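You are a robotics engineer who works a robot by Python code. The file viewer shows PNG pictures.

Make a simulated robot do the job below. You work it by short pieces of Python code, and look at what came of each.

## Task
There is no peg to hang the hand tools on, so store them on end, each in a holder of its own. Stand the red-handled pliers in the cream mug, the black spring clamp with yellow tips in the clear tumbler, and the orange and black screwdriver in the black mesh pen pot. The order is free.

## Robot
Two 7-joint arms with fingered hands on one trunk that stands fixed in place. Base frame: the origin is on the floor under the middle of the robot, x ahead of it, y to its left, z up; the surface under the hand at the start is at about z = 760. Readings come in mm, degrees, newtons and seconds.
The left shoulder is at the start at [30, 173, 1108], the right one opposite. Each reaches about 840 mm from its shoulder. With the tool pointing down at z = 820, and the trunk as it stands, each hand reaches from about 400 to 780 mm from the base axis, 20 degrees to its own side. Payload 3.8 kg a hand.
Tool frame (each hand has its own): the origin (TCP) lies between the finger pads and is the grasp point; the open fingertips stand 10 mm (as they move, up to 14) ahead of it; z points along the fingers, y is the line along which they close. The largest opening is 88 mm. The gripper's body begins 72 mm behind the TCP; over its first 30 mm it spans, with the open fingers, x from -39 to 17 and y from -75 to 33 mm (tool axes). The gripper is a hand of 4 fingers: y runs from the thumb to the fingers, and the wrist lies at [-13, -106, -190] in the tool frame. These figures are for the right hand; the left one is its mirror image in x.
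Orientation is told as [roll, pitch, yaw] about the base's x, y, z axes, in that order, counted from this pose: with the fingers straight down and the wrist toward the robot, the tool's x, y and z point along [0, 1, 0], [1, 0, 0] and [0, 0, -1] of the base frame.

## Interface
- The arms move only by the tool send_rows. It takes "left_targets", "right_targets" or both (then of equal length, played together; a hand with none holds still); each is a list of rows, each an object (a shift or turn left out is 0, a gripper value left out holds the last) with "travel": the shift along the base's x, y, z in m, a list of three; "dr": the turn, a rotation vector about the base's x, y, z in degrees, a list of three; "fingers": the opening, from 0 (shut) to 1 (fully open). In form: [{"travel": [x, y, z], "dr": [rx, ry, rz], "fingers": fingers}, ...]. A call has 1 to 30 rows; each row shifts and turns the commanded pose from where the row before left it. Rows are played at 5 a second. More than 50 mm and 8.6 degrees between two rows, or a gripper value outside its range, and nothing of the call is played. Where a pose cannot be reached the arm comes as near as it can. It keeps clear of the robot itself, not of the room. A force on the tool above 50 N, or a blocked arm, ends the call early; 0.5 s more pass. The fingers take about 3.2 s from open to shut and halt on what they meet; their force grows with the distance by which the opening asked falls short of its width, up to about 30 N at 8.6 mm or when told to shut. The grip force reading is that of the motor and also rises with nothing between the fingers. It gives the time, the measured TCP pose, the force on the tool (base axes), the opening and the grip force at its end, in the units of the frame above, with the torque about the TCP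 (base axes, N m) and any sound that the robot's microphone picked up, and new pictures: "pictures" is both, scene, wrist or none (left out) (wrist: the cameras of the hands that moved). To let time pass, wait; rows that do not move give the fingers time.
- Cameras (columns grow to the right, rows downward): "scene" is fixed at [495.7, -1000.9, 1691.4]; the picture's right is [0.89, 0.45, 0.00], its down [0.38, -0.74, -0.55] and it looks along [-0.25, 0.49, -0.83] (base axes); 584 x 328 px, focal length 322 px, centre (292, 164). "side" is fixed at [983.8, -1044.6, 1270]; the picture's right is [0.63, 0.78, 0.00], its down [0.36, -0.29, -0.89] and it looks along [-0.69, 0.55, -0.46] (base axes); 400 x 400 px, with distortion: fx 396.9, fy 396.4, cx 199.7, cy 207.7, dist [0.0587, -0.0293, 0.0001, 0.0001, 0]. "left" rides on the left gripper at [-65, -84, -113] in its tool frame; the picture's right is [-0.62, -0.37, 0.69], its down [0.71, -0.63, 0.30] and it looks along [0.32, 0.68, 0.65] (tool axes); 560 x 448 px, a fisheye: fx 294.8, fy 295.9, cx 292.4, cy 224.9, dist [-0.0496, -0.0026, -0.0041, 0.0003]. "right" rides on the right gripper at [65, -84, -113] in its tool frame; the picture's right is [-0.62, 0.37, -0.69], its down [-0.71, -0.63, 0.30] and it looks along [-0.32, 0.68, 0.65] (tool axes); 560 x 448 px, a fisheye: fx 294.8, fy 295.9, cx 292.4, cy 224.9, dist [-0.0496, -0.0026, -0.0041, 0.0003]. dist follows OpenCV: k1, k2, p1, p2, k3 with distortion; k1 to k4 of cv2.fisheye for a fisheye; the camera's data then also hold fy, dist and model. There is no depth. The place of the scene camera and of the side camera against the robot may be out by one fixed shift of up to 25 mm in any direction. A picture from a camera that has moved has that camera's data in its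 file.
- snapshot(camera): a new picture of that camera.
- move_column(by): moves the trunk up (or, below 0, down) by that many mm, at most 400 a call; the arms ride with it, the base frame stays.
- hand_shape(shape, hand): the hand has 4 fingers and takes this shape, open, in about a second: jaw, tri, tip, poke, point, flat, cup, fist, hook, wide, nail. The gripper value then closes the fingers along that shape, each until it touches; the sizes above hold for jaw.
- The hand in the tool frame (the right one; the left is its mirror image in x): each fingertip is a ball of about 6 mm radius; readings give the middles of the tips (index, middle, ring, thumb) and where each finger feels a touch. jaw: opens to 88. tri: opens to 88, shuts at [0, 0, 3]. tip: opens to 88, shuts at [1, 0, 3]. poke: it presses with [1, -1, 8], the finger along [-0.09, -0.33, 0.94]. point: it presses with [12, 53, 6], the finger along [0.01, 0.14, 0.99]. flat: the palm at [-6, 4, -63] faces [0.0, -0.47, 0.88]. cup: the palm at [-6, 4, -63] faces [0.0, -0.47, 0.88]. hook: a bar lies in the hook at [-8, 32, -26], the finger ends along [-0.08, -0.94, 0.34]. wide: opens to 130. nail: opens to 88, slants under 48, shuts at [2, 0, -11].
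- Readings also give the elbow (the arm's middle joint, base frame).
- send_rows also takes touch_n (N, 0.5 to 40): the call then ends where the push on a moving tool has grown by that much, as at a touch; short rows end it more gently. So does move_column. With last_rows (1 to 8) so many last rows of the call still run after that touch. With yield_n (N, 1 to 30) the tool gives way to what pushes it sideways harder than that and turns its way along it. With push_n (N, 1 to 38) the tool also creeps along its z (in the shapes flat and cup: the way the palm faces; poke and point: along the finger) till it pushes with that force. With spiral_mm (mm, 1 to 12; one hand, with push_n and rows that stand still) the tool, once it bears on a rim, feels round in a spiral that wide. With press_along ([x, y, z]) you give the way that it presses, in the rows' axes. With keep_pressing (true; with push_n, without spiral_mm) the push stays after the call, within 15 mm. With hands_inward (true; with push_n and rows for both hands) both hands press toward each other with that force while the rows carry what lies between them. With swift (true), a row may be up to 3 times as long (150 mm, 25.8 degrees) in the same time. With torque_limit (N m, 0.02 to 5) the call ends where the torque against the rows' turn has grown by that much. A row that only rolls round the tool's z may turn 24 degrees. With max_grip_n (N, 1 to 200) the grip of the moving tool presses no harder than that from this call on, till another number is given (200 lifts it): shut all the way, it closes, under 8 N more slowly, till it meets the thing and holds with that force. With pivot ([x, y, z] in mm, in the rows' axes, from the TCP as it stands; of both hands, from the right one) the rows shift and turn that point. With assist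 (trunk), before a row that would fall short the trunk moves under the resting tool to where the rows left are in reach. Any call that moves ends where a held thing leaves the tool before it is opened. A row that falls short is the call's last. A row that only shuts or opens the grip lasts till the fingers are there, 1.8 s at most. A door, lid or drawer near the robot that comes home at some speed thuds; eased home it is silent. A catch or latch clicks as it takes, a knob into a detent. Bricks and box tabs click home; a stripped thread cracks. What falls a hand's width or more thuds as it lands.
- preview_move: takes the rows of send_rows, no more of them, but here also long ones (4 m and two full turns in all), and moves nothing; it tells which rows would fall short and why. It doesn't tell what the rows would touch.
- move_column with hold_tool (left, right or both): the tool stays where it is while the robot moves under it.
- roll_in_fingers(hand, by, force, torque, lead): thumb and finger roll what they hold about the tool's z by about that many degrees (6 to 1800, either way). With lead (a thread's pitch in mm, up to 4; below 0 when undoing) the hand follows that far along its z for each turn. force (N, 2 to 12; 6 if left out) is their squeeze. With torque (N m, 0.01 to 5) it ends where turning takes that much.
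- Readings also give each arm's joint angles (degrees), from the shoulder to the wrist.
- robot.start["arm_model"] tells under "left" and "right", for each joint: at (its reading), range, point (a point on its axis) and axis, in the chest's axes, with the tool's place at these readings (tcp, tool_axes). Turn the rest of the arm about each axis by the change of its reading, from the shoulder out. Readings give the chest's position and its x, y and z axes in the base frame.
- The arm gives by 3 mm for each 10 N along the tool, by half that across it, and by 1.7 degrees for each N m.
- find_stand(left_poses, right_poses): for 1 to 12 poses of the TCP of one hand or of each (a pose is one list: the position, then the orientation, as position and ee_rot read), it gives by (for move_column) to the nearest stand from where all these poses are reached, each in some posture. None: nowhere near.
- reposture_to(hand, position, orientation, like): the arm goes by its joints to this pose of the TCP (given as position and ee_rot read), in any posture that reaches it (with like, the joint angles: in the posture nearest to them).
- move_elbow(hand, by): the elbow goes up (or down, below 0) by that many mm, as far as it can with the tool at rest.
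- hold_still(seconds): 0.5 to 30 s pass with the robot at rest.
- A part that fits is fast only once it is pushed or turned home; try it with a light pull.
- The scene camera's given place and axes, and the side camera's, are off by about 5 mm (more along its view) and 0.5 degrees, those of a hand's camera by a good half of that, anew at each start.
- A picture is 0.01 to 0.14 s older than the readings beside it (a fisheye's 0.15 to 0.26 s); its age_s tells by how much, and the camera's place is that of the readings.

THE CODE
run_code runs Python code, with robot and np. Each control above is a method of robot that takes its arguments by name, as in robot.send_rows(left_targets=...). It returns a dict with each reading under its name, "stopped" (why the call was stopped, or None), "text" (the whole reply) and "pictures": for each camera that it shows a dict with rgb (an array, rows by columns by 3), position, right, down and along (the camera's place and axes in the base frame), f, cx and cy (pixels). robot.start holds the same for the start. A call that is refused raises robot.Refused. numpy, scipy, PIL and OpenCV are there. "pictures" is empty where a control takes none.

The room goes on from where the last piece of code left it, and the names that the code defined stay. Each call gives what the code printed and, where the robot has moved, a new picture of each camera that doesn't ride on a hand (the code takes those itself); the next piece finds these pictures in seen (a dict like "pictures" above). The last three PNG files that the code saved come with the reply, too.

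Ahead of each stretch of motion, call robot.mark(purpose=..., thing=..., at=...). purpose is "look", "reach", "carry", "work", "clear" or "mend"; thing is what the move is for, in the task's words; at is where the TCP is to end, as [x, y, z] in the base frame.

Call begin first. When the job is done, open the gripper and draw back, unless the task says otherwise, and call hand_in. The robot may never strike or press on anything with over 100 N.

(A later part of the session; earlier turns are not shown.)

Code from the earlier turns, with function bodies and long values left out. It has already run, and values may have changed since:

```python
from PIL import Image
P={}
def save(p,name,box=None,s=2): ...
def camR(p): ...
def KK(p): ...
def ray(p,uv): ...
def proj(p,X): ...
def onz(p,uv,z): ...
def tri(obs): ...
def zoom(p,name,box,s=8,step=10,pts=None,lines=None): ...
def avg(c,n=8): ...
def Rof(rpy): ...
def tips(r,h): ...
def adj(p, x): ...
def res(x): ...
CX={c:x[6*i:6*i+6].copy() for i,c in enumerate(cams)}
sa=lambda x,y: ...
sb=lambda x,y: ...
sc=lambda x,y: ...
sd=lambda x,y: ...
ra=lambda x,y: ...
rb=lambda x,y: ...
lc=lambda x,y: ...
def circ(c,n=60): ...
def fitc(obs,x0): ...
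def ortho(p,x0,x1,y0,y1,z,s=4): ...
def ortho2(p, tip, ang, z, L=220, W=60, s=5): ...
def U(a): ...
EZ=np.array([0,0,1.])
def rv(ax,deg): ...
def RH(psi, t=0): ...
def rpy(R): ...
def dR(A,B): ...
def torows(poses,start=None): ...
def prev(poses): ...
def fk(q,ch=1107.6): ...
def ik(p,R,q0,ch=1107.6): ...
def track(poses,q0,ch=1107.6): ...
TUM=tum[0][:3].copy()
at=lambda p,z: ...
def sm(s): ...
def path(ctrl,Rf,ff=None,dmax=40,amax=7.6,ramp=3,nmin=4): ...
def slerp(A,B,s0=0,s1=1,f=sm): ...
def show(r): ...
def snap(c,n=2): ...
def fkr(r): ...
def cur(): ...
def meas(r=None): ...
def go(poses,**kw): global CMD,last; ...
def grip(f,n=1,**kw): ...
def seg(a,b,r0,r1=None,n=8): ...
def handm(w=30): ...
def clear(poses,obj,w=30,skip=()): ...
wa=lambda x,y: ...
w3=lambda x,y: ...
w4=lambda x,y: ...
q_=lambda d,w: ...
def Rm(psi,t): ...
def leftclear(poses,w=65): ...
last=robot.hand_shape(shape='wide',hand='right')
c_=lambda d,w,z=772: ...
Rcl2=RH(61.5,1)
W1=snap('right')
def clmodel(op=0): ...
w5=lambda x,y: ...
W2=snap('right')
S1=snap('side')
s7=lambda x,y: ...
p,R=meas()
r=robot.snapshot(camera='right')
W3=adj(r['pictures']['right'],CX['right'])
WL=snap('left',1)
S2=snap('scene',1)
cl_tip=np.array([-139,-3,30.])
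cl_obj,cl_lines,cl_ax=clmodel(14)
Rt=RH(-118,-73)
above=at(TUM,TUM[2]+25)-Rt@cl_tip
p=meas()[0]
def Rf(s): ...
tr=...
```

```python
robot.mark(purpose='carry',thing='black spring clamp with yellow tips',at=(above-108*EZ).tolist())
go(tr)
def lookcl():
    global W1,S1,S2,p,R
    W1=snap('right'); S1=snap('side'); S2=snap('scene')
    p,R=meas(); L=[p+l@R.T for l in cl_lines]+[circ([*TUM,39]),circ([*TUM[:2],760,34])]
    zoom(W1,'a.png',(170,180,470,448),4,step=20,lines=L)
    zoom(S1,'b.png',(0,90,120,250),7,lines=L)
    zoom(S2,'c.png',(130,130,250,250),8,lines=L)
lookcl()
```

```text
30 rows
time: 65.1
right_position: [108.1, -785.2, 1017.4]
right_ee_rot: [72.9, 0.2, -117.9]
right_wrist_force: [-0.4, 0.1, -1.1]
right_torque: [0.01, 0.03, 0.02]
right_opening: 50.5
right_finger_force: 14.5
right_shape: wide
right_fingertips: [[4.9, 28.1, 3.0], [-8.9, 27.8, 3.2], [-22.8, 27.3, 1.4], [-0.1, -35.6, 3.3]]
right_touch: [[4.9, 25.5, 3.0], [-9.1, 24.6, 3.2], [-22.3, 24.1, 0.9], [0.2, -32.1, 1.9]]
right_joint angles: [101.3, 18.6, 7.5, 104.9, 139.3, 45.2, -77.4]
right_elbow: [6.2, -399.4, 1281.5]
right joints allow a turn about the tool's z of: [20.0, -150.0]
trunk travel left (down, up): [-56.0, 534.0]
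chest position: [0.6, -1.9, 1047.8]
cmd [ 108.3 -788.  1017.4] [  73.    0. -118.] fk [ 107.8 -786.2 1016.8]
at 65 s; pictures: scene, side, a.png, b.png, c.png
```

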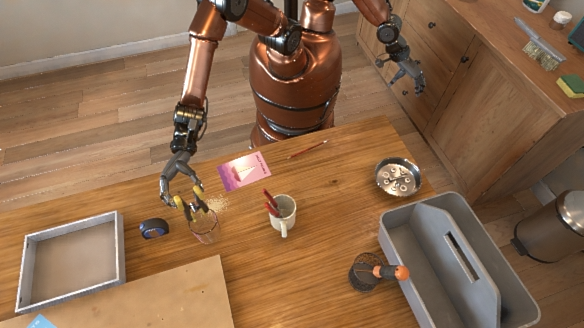

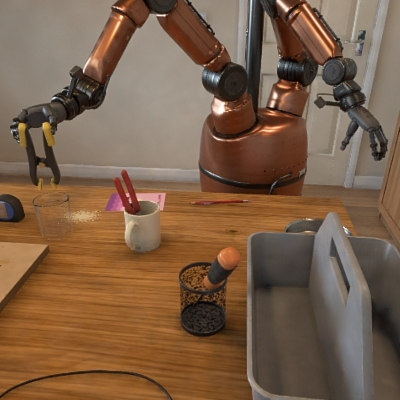

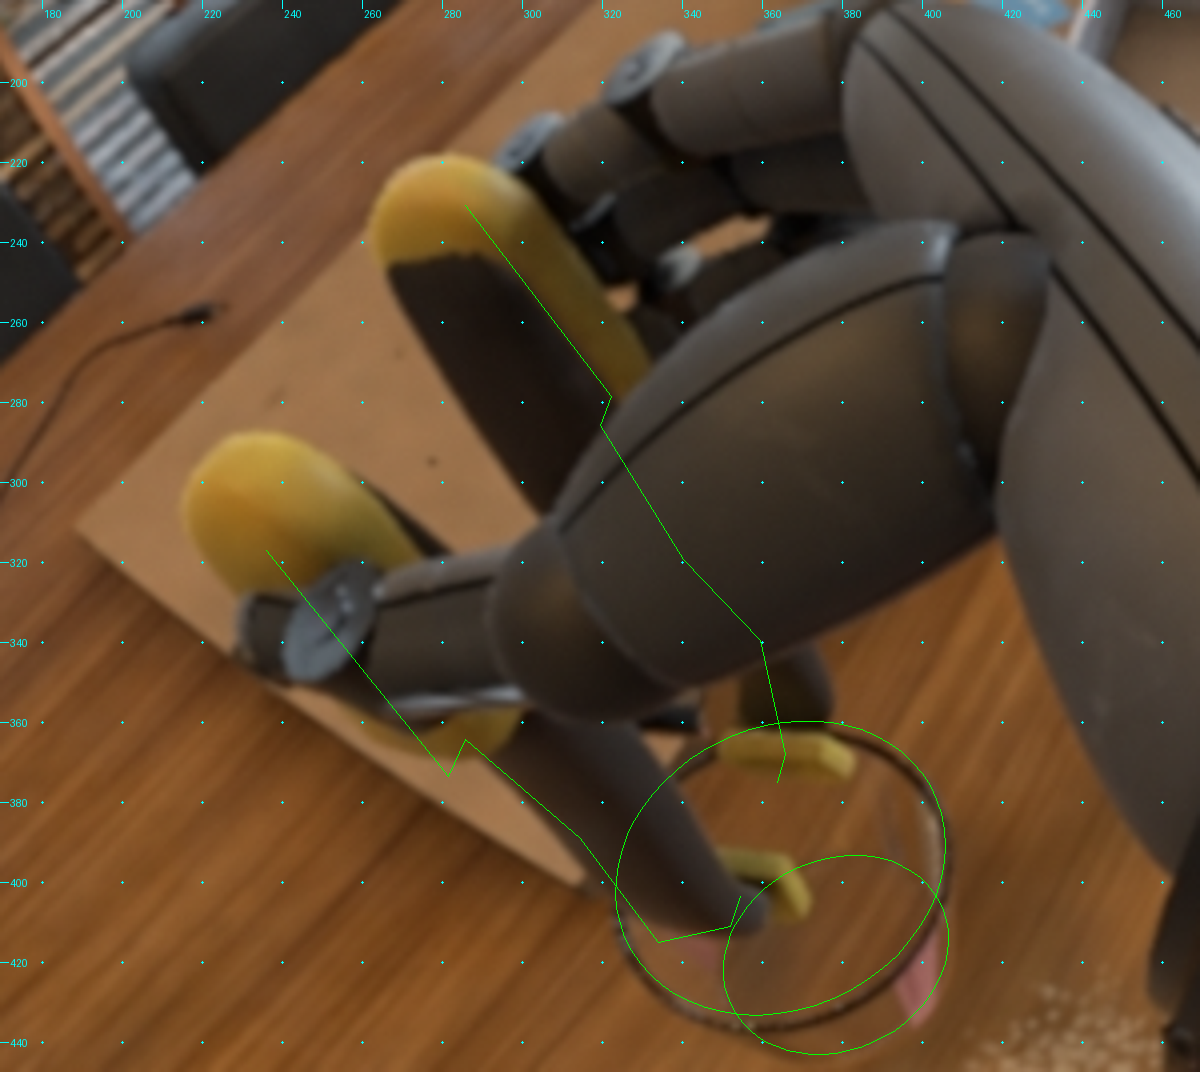

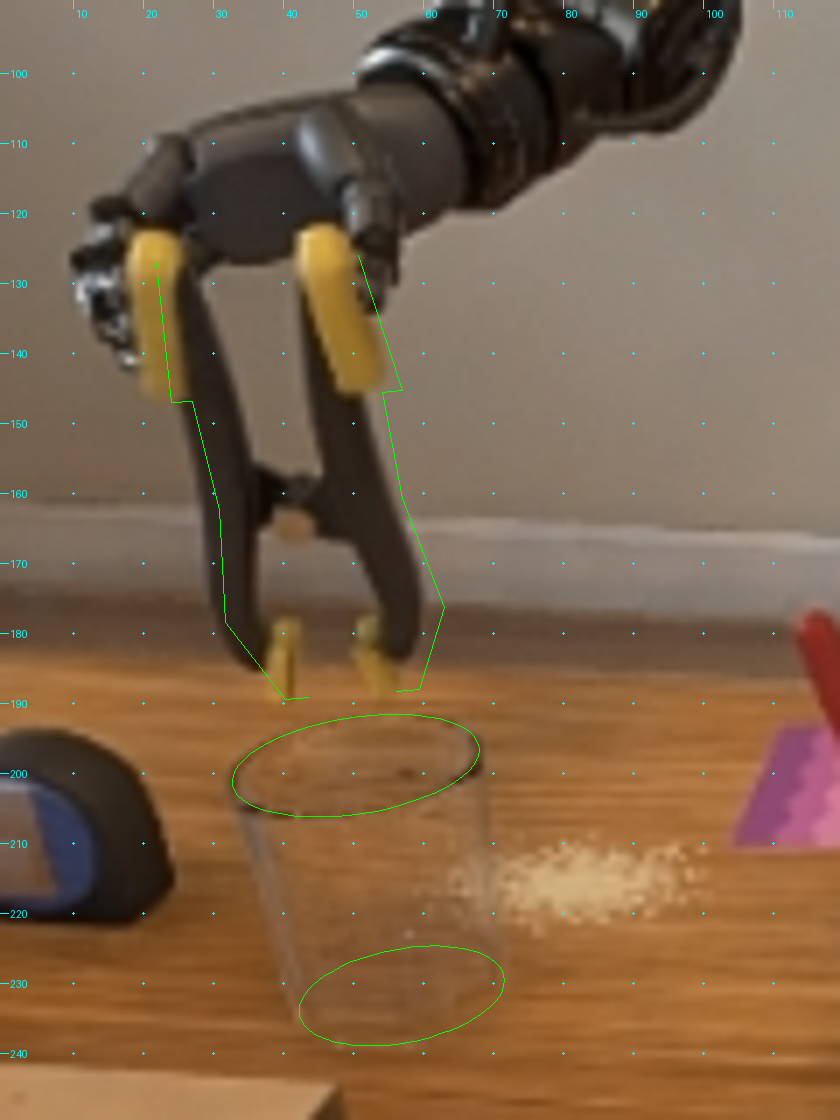

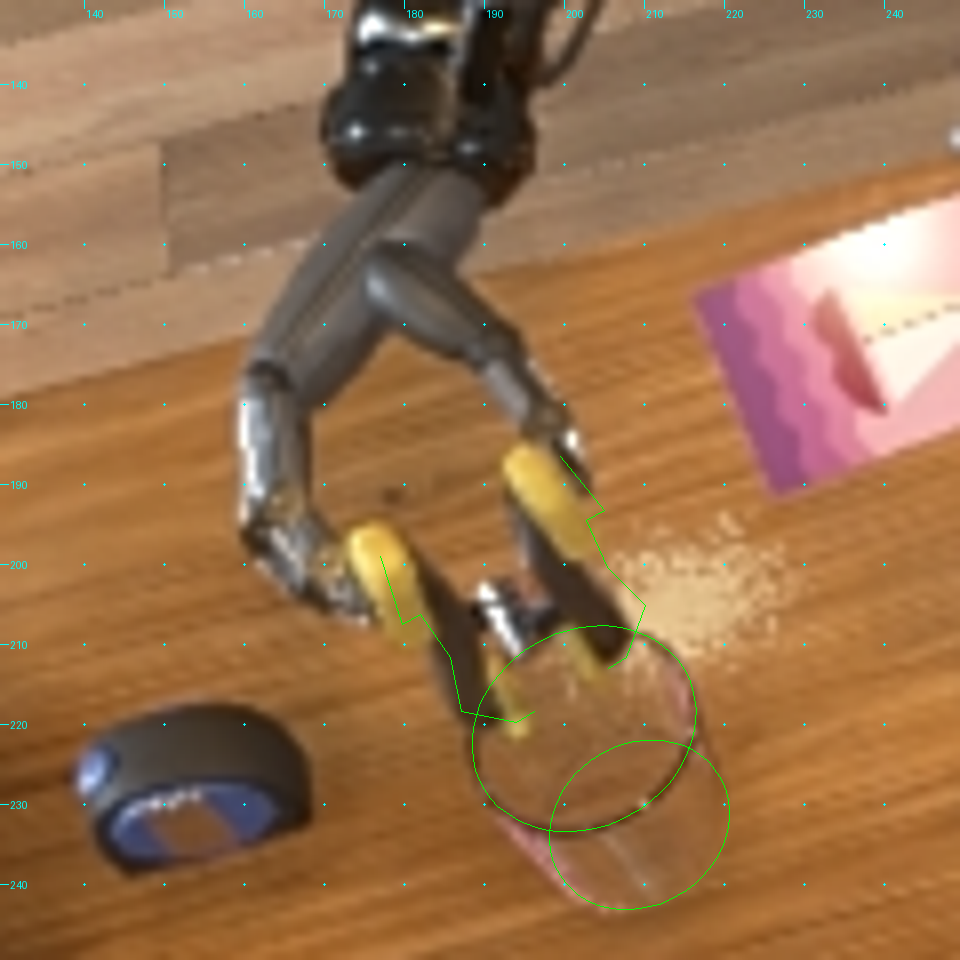

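```python
p0,Rc=cur(); d=3*U(62)-24*EZ
go([(p0+d*s,Rc,0) for s in (0.1,0.25,0.45,0.65,0.8,0.92,1)],max_grip_n=8)
cl_obj,cl_lines,cl_ax=clmodel(0)
lookcl()
```

```text
7 rows
time: 66.7
right_position: [110.0, -786.1, 991.6]
right_ee_rot: [72.9, 0.2, -117.9]
right_wrist_force: [-0.3, 0.1, -1.1]
right_torque: [-0.02, 0.01, -0.02]
right_opening: 52.6
right_finger_force: 8.1
right_shape: wide
right_fingertips: [[5.9, 27.9, 4.5], [-8.3, 29.8, 3.8], [-22.8, 29.1, 1.0], [-0.2, -37.3, 2.2]]
right_touch: [[4.9, 25.5, 3.2], [-9.6, 25.0, 4.4], [-22.8, 23.6, 0.7], [-0.3, -33.9, 1.9]]
right_joint angles: [100.2, 21.8, 6.8, 105.2, 141.7, 47.7, -80.8]
right_elbow: [6.1, -412.3, 1266.4]
right joints allow a turn about the tool's z of: [30.0, -150.0]
trunk travel left (down, up): [-56.0, 534.0]
chest position: [0.5, -2.0, 1047.8]
cmd [ 109.7 -785.4  993.4] [  73.    0. -118.] fk [ 110.2 -785.1  991.3]
at 67 s; pictures: scene, side, a.png, b.png, c.png
```

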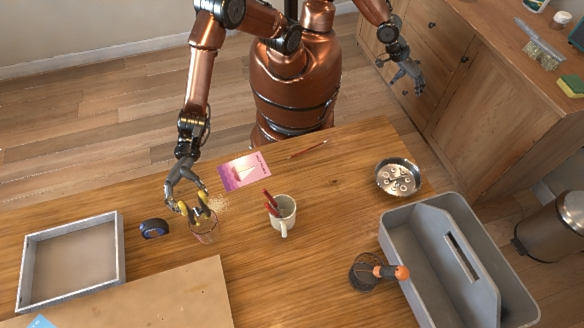

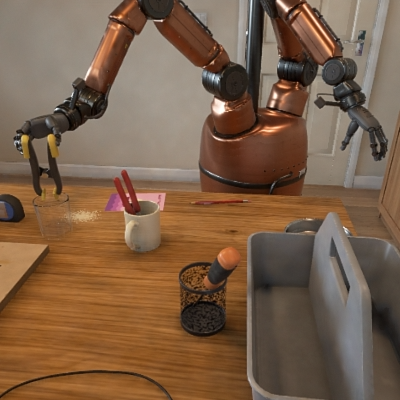

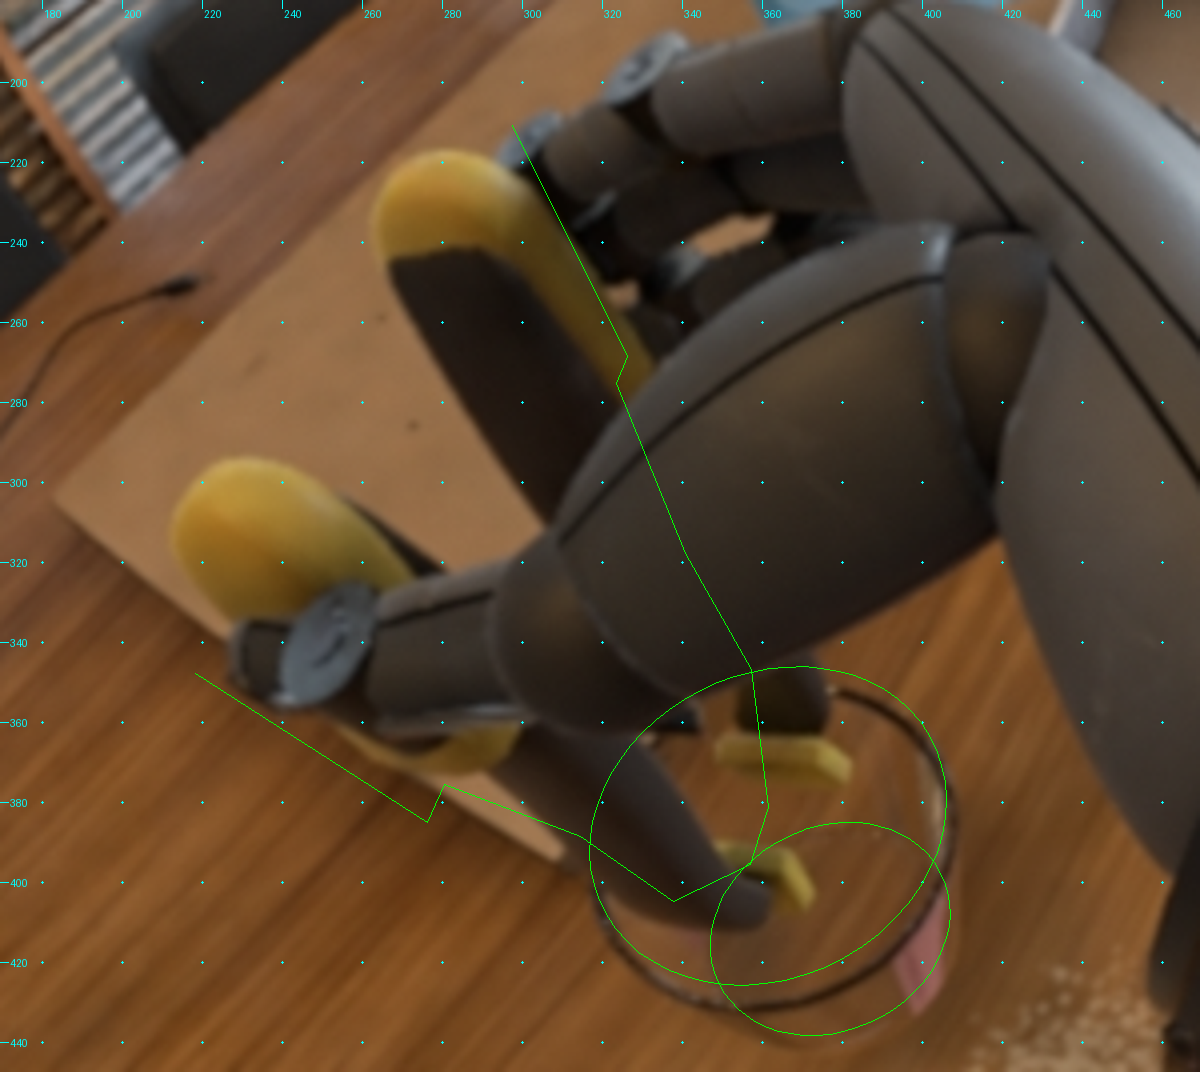

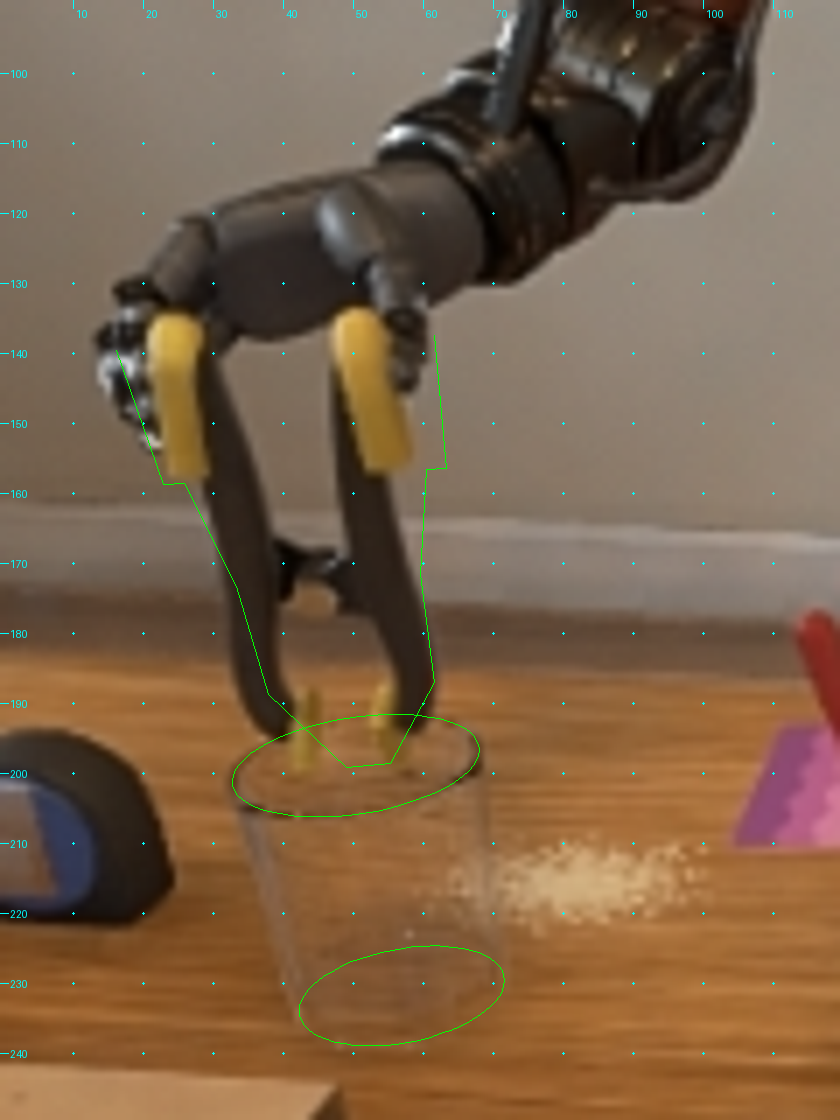

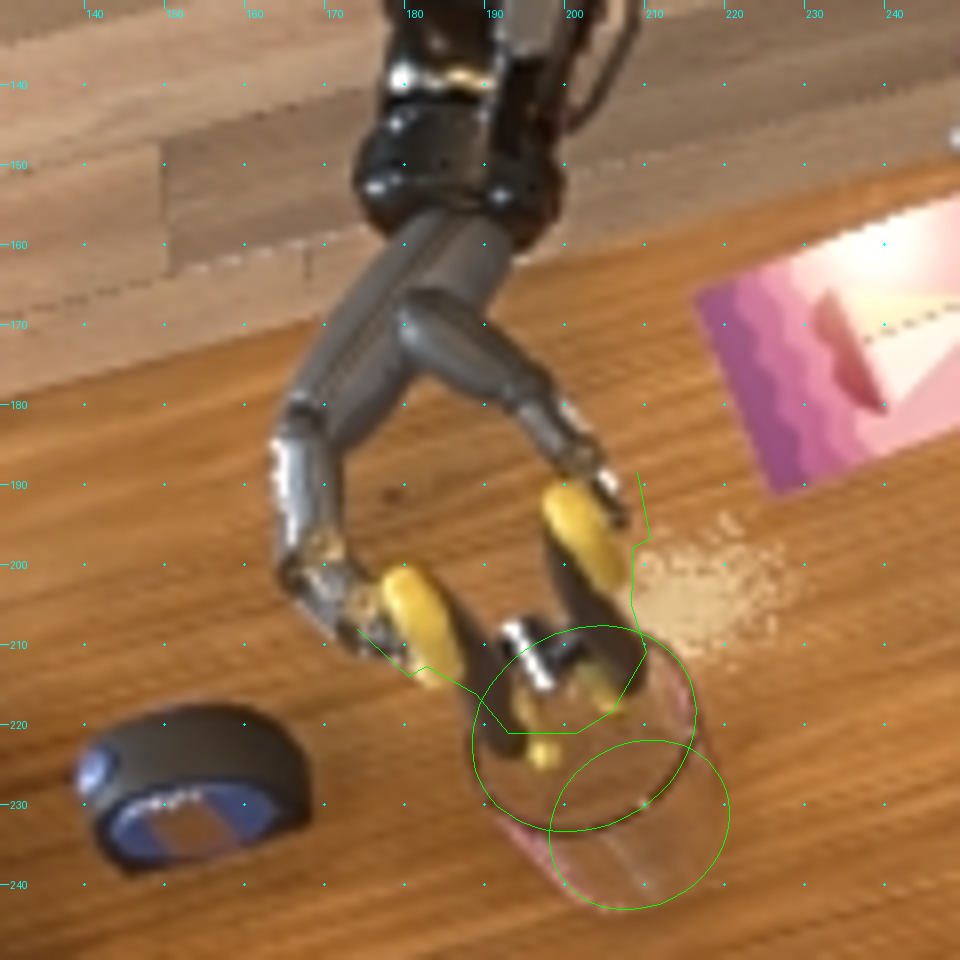

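```python
p0,Rc=cur(); d=3*U(62)-14*EZ
go([(p0+d*s,Rc,f) for s,f in ((.15,.40),(.3,.43),(.5,.46),(.7,.49),(.88,.52),(1,.52))],max_grip_n=12)
lookcl()
```

```text
6 rows
time: 68.4
right_position: [111.4, -782.5, 977.6]
right_ee_rot: [72.9, 0.2, -117.9]
right_wrist_force: [-0.5, 1.0, -1.3]
right_torque: [0.02, 0.02, -0.01]
right_opening: 68.4
right_finger_force: 2.4
right_shape: wide
right_fingertips: [[5.0, 38.5, 2.0], [-9.4, 37.7, 4.3], [-22.7, 33.7, 0.3], [0.0, -47.8, 1.3]]
right_touch: [[5.5, 36.2, 1.7], [-9.6, 32.0, 2.3], [-22.2, 30.4, -0.1], [0.6, -43.4, -6.2]]
right_joint angles: [101.7, 23.5, 8.9, 105.8, 143.0, 49.0, -83.6]
right_elbow: [2.3, -416.9, 1256.2]
right joints allow a turn about the tool's z of: [30.0, -150.0]
trunk travel left (down, up): [-56.0, 534.0]
chest position: [0.5, -1.9, 1048.2]
cmd [ 111.1 -782.7  979.4] [  73.    0. -118.] fk [ 111.1 -782.3  978.1]
at 68 s; pictures: scene, side, a.png, b.png, c.png
```

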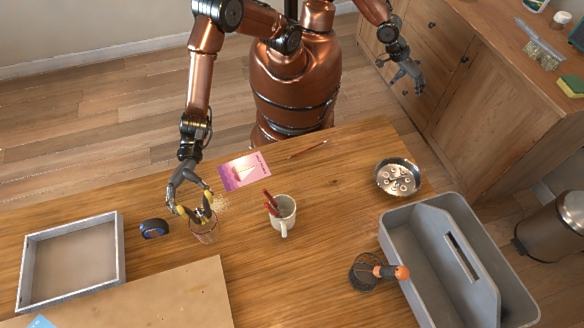

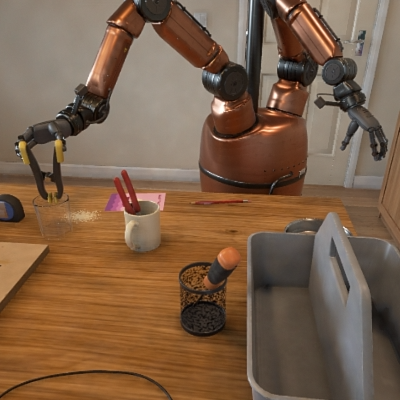

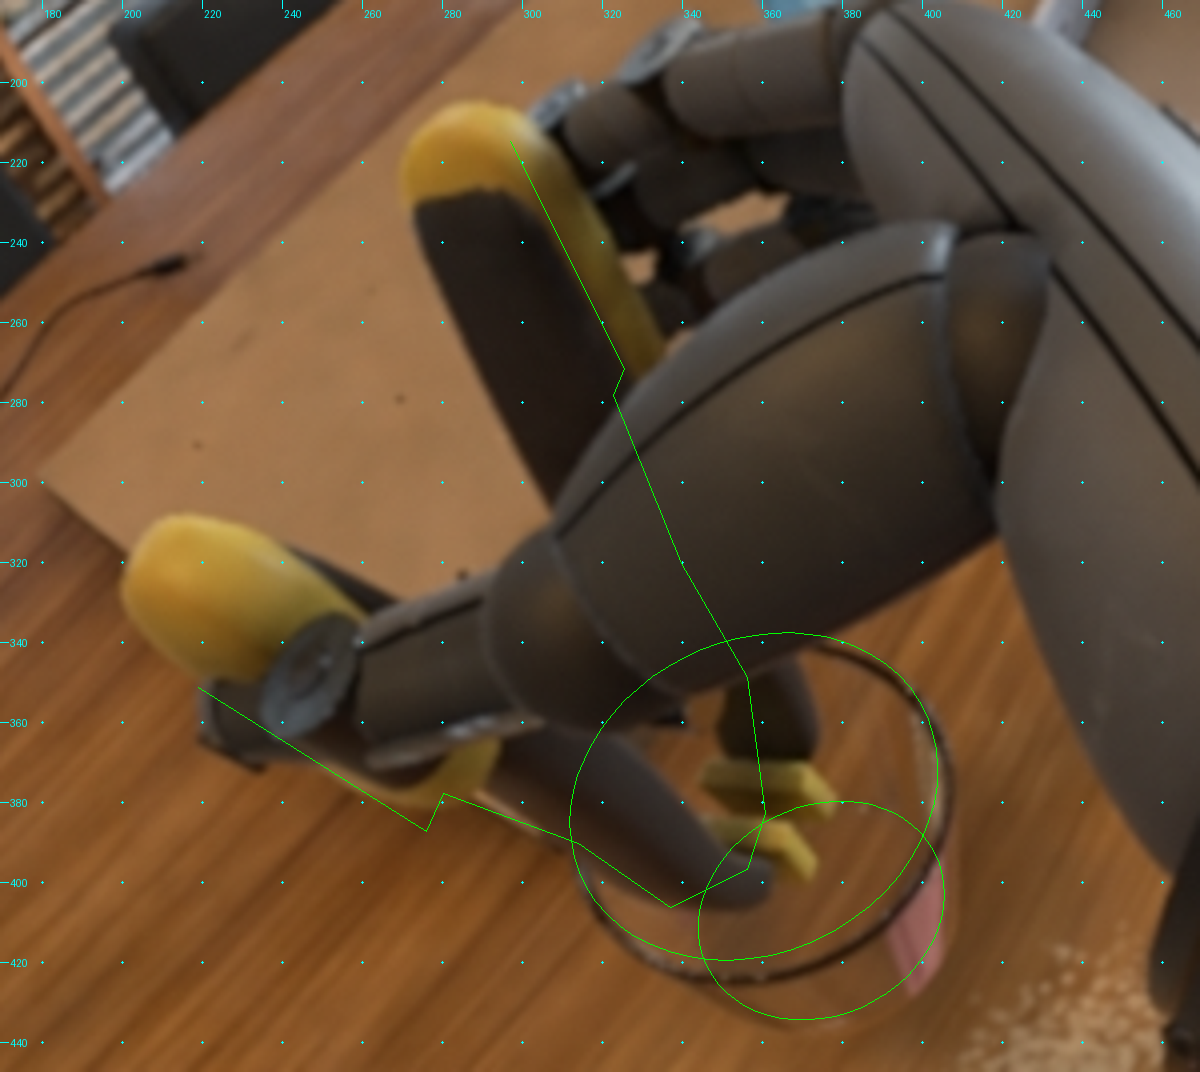

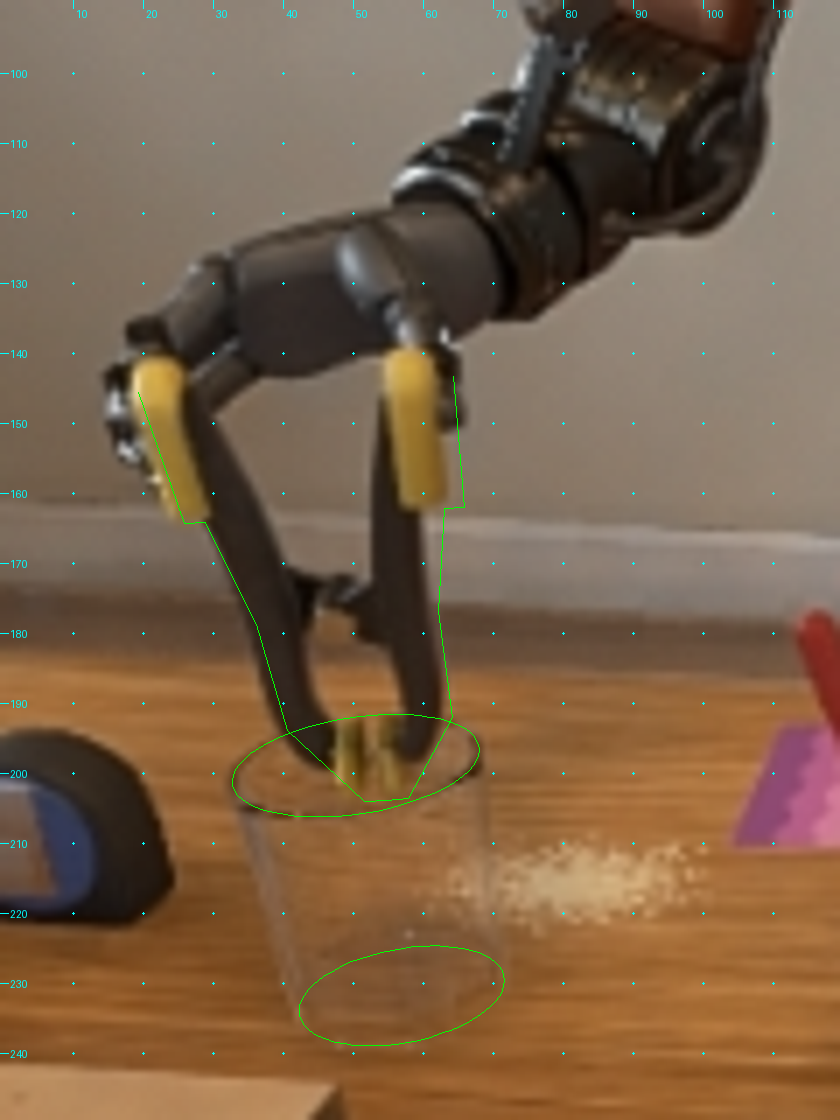

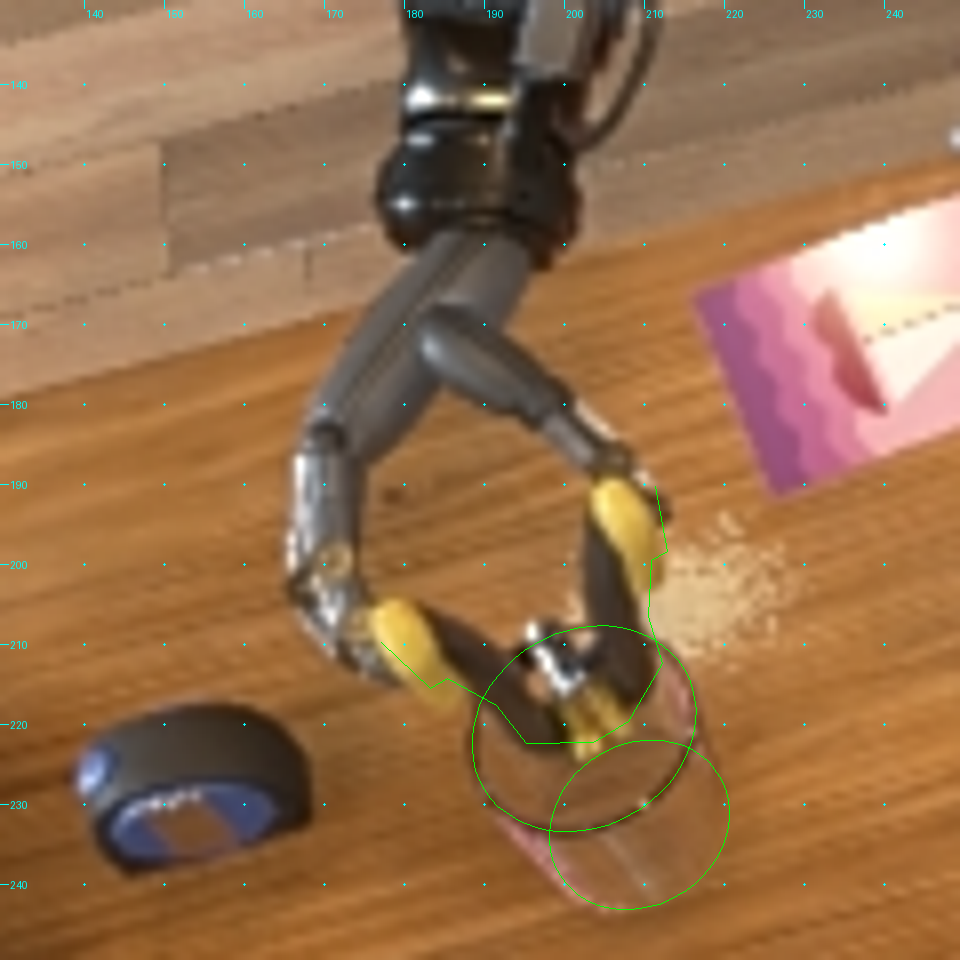

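```python
X,e=tri([(W1,(362,385.8)),(S1,(52.6,202.4))]); print(X,e,X-TUM)
p0,Rc=cur(); off=np.clip(at(TUM-X,0),-2,2)*0.5
f=p0+off-57*EZ
robot.mark(purpose='carry',thing='black spring clamp with yellow tips',at=(f-14*EZ).tolist())
go(path([p0,f],lambda s:Rc,dmax=13,ramp=2))
if not last['stopped']: go([(f-2.5*i*EZ,Rc) for i in range(1,10)],touch_n=1.5)
lookcl(); print(p+R@cl_tip)
```

```text
[  98.  -775.9  838.8] [0.6 0.6] [ -1.2   3.8 -11.9]
6 rows
time: 70.1
right_position: [113.4, -784.0, 920.6]
right_ee_rot: [72.9, 0.2, -117.9]
right_wrist_force: [0.2, -0.2, -0.2]
right_torque: [0.0, -0.01, 0.01]
right_opening: 71.8
right_finger_force: 7.1
right_shape: wide
right_fingertips: [[5.7, 41.0, 3.5], [-10.2, 38.5, 3.5], [-23.2, 34.5, 0.2], [0.2, -50.3, 0.6]]
right_touch: [[5.8, 36.7, 2.5], [-8.5, 33.5, 4.3], [-21.6, 29.5, -0.2], [1.3, -44.9, -4.6]]
right_joint angles: [99.8, 32.0, 7.2, 103.7, 145.6, 54.1, -88.4]
right_elbow: [0.4, -446.6, 1223.5]
right joints allow a turn about the tool's z of: [40.0, -140.0]
trunk travel left (down, up): [-56.0, 534.0]
chest position: [0.5, -1.9, 1048.2]
cmd [ 111.7 -783.7  922.4] [  73.    0. -118.] fk [ 111.9 -782.9  919.6]
9 rows
time: 72.1
right_position: [111.2, -783.9, 907.1]
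right_ee_rot: [72.8, 0.3, -117.8]
right_wrist_force: [-0.7, 0.1, -0.1]
right_torque: [0.0, -0.01, -0.02]
right_opening: 69.0
right_finger_force: 5.1
right_shape: wide
right_fingertips: [[4.9, 39.5, 3.2], [-8.8, 36.4, 4.4], [-23.2, 34.5, 0.2], [0.0, -46.8, 1.4]]
right_touch: [[5.2, 35.1, 1.9], [-8.1, 33.4, 3.9], [-22.0, 29.4, 0.3], [1.2, -41.8, -4.9]]
right_joint angles: [99.3, 33.9, 6.7, 103.0, 146.1, 55.2, -89.2]
right_elbow: [-1.4, -452.0, 1210.7]
right joints allow a turn about the tool's z of: [40.0, -130.0]
trunk travel left (down, up): [-56.0, 534.0]
chest position: [0.5, -1.8, 1048.2]
stopped in row 8 (right hand): the force on the tool changed by as much as was asked; the commanded pose now lies on the row's line, as far along as the tool got
cmd [ 111.6 -783.5  907.1] [  72.8    0.2 -117.8] fk [ 112.  -783.1  907.2]
[ 102.4 -774.6  765.5]
at 72 s; pictures: scene, side, a.png, b.png, c.png
```

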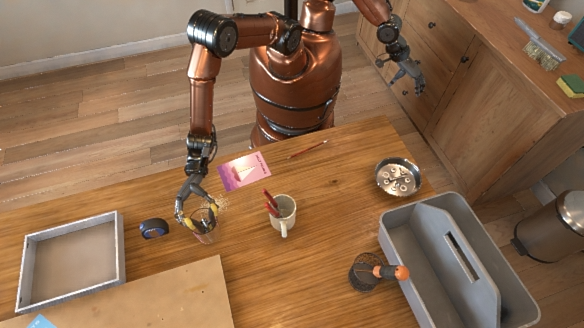

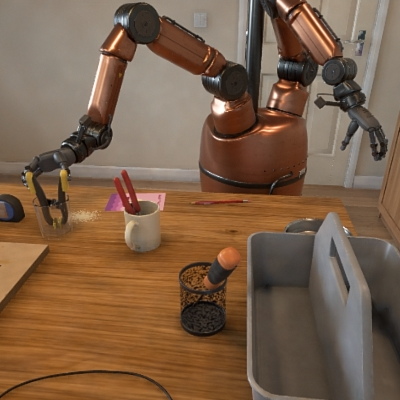

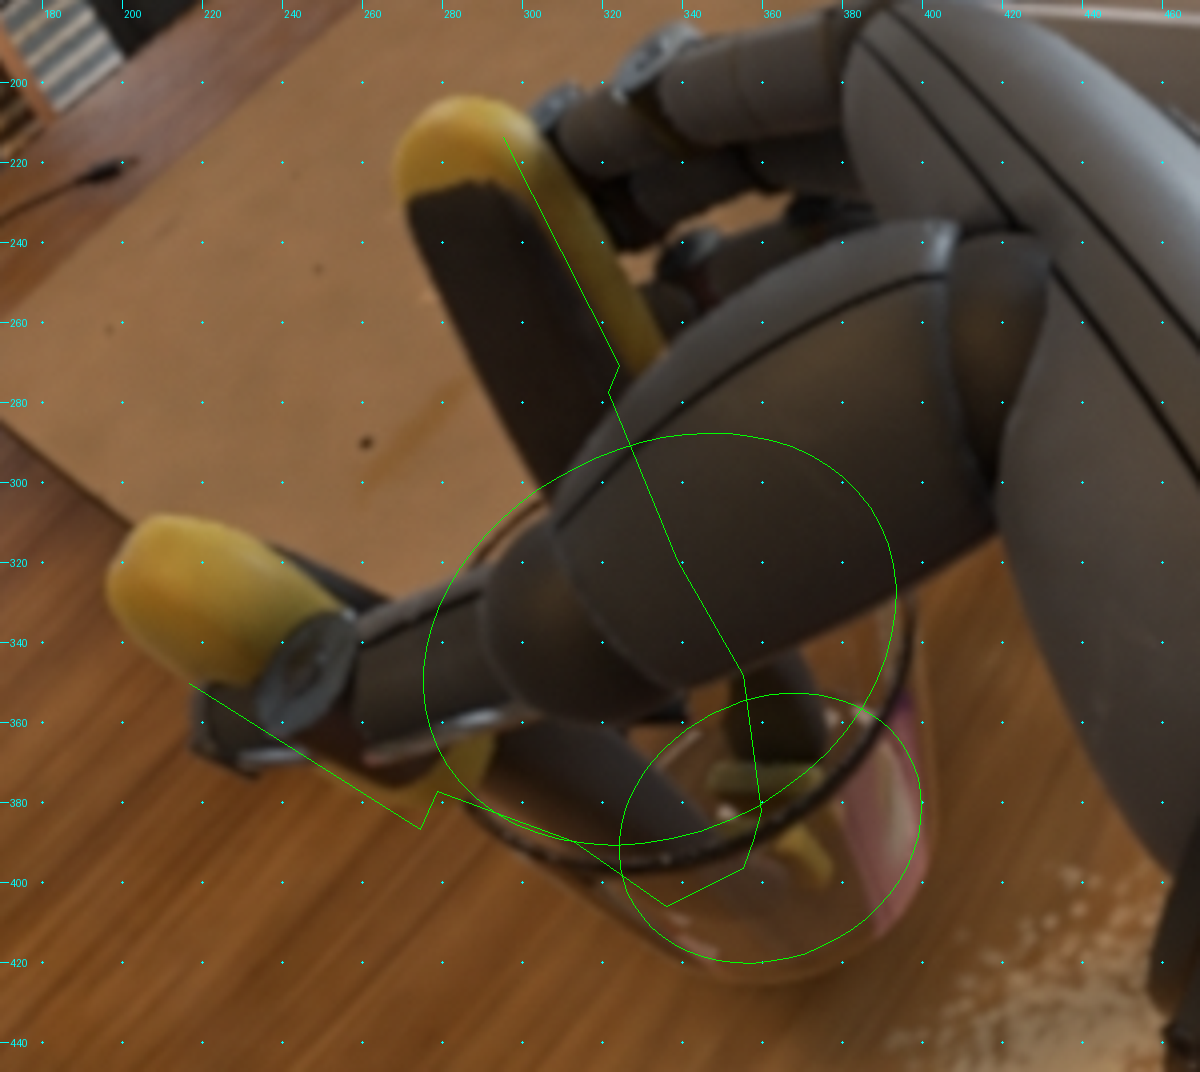

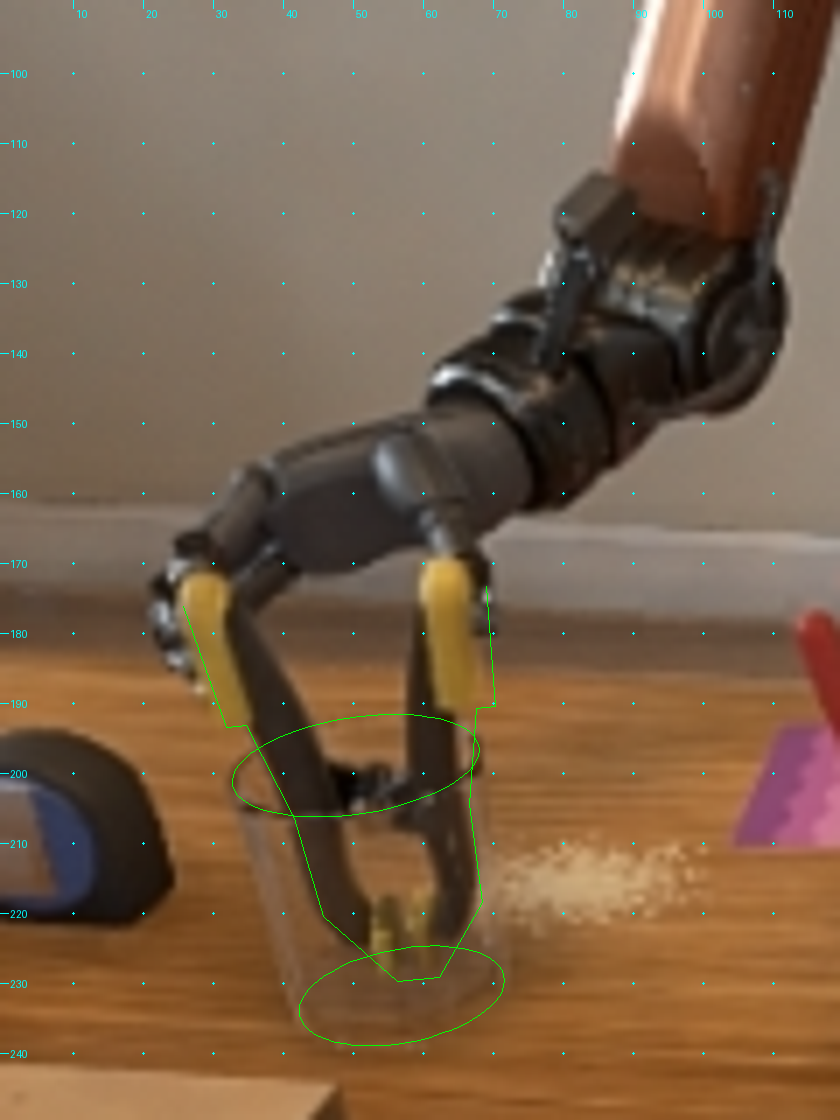

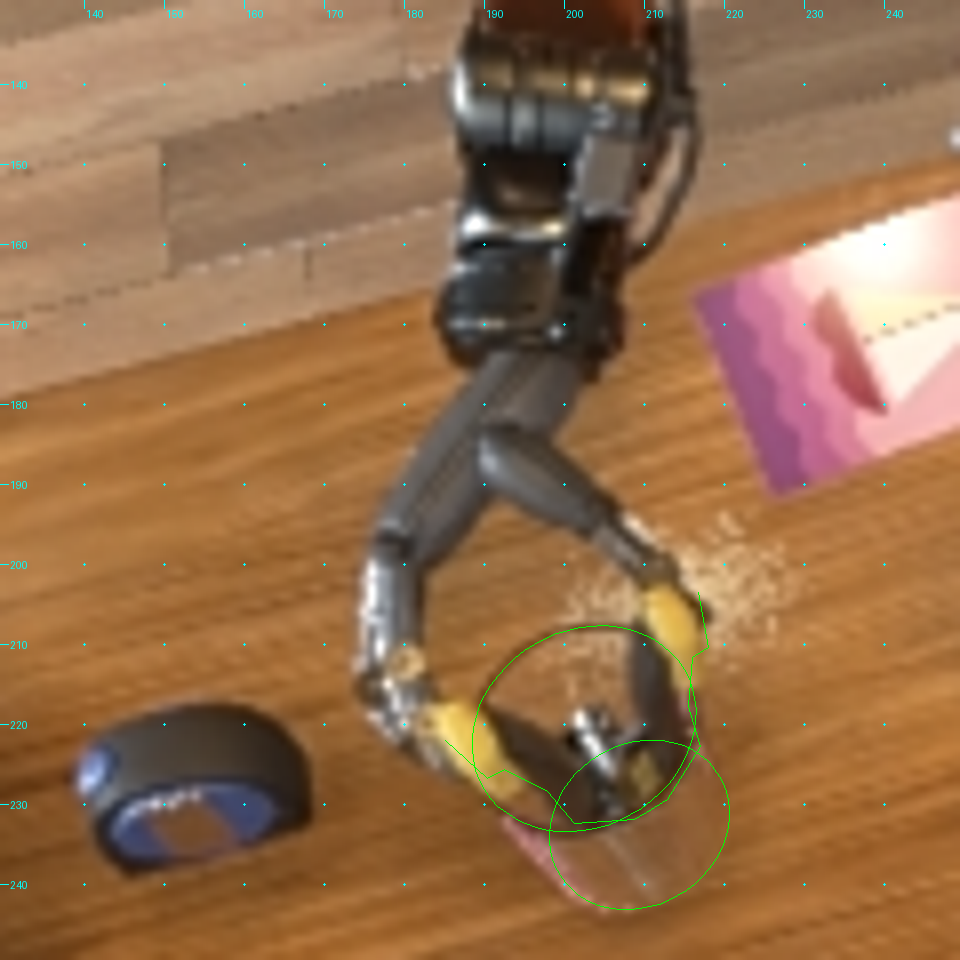

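```python
p0,Rc=cur(); end=p0-105*Rc[:,2]+np.array([0,35,85])
robot.mark(purpose='clear',thing='black spring clamp with yellow tips',at=end.tolist())
tr=[(p0,Rc,f) for f in (0.57,0.63,0.70,0.78,0.87,0.95)]+path([p0,p0-55*Rc[:,2]+12*EZ,end],lambda s:Rc,lambda s:1.0,dmax=28,ramp=3)
go(tr,max_grip_n=200)
last=robot.hold_still(seconds=1.0); show(last)
W1=snap('right'); S1=snap('side',4); S2=snap('scene',4)
zoom(S1,'a.png',(10,140,270,345),5,step=50)
zoom(S2,'b.png',(130,100,440,305),5,step=50)
Image.fromarray(np.vstack([np.clip(np.abs(S2['rgb'].astype(int)-P['scene']['rgb'])*3,0,255).astype(np.uint8)])).resize((1168,656)).save('c.png')
```

```text
15 rows
time: 76.3
right_position: [22.7, -700.0, 1022.6]
right_ee_rot: [72.8, 0.3, -117.8]
right_wrist_force: [0.3, 0.5, 0.2]
right_torque: [0.0, 0.01, 0.0]
right_opening: 129.5
right_finger_force: 0.0
right_shape: wide
right_fingertips: [[5.0, 71.8, -12.1], [-8.8, 71.7, -10.7], [-23.2, 71.1, -14.1], [-0.2, -70.9, -12.8]]
right_joint angles: [110.6, 11.1, -0.2, 120.9, 127.9, 61.5, -72.4]
right_elbow: [-4.3, -364.0, 1311.1]
right joints allow a turn about the tool's z of: [200.0, -130.0]
trunk travel left (down, up): [-56.0, 534.0]
chest position: [0.5, -1.8, 1048.2]
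cmd [  22.8 -701.8 1023.1] [  72.8    0.2 -117.8] fk [  22.8 -700.3 1023.2]
time: 77.3
right_position: [22.6, -700.3, 1022.3]
right_ee_rot: [73.0, 0.1, -117.8]
right_wrist_force: [0.4, -0.4, 0.1]
right_mean force: [-0.27, -0.23, 0.06]
right_torque: [0.01, -0.02, 0.0]
right_opening: 129.5
right_finger_force: 0.0
right_shape: wide
right_fingertips: [[5.0, 71.8, -12.1], [-8.8, 71.7, -10.7], [-23.2, 71.1, -14.1], [-0.2, -70.9, -12.8]]
right_joint angles: [110.6, 11.2, -0.2, 120.9, 127.9, 61.5, -72.4]
right_elbow: [-4.4, -367.5, 1307.3]
trunk travel left (down, up): [-56.0, 534.0]
chest position: [0.5, -1.8, 1048.2]
at 77 s; pictures: scene, side, a.png, b.png, c.png
```

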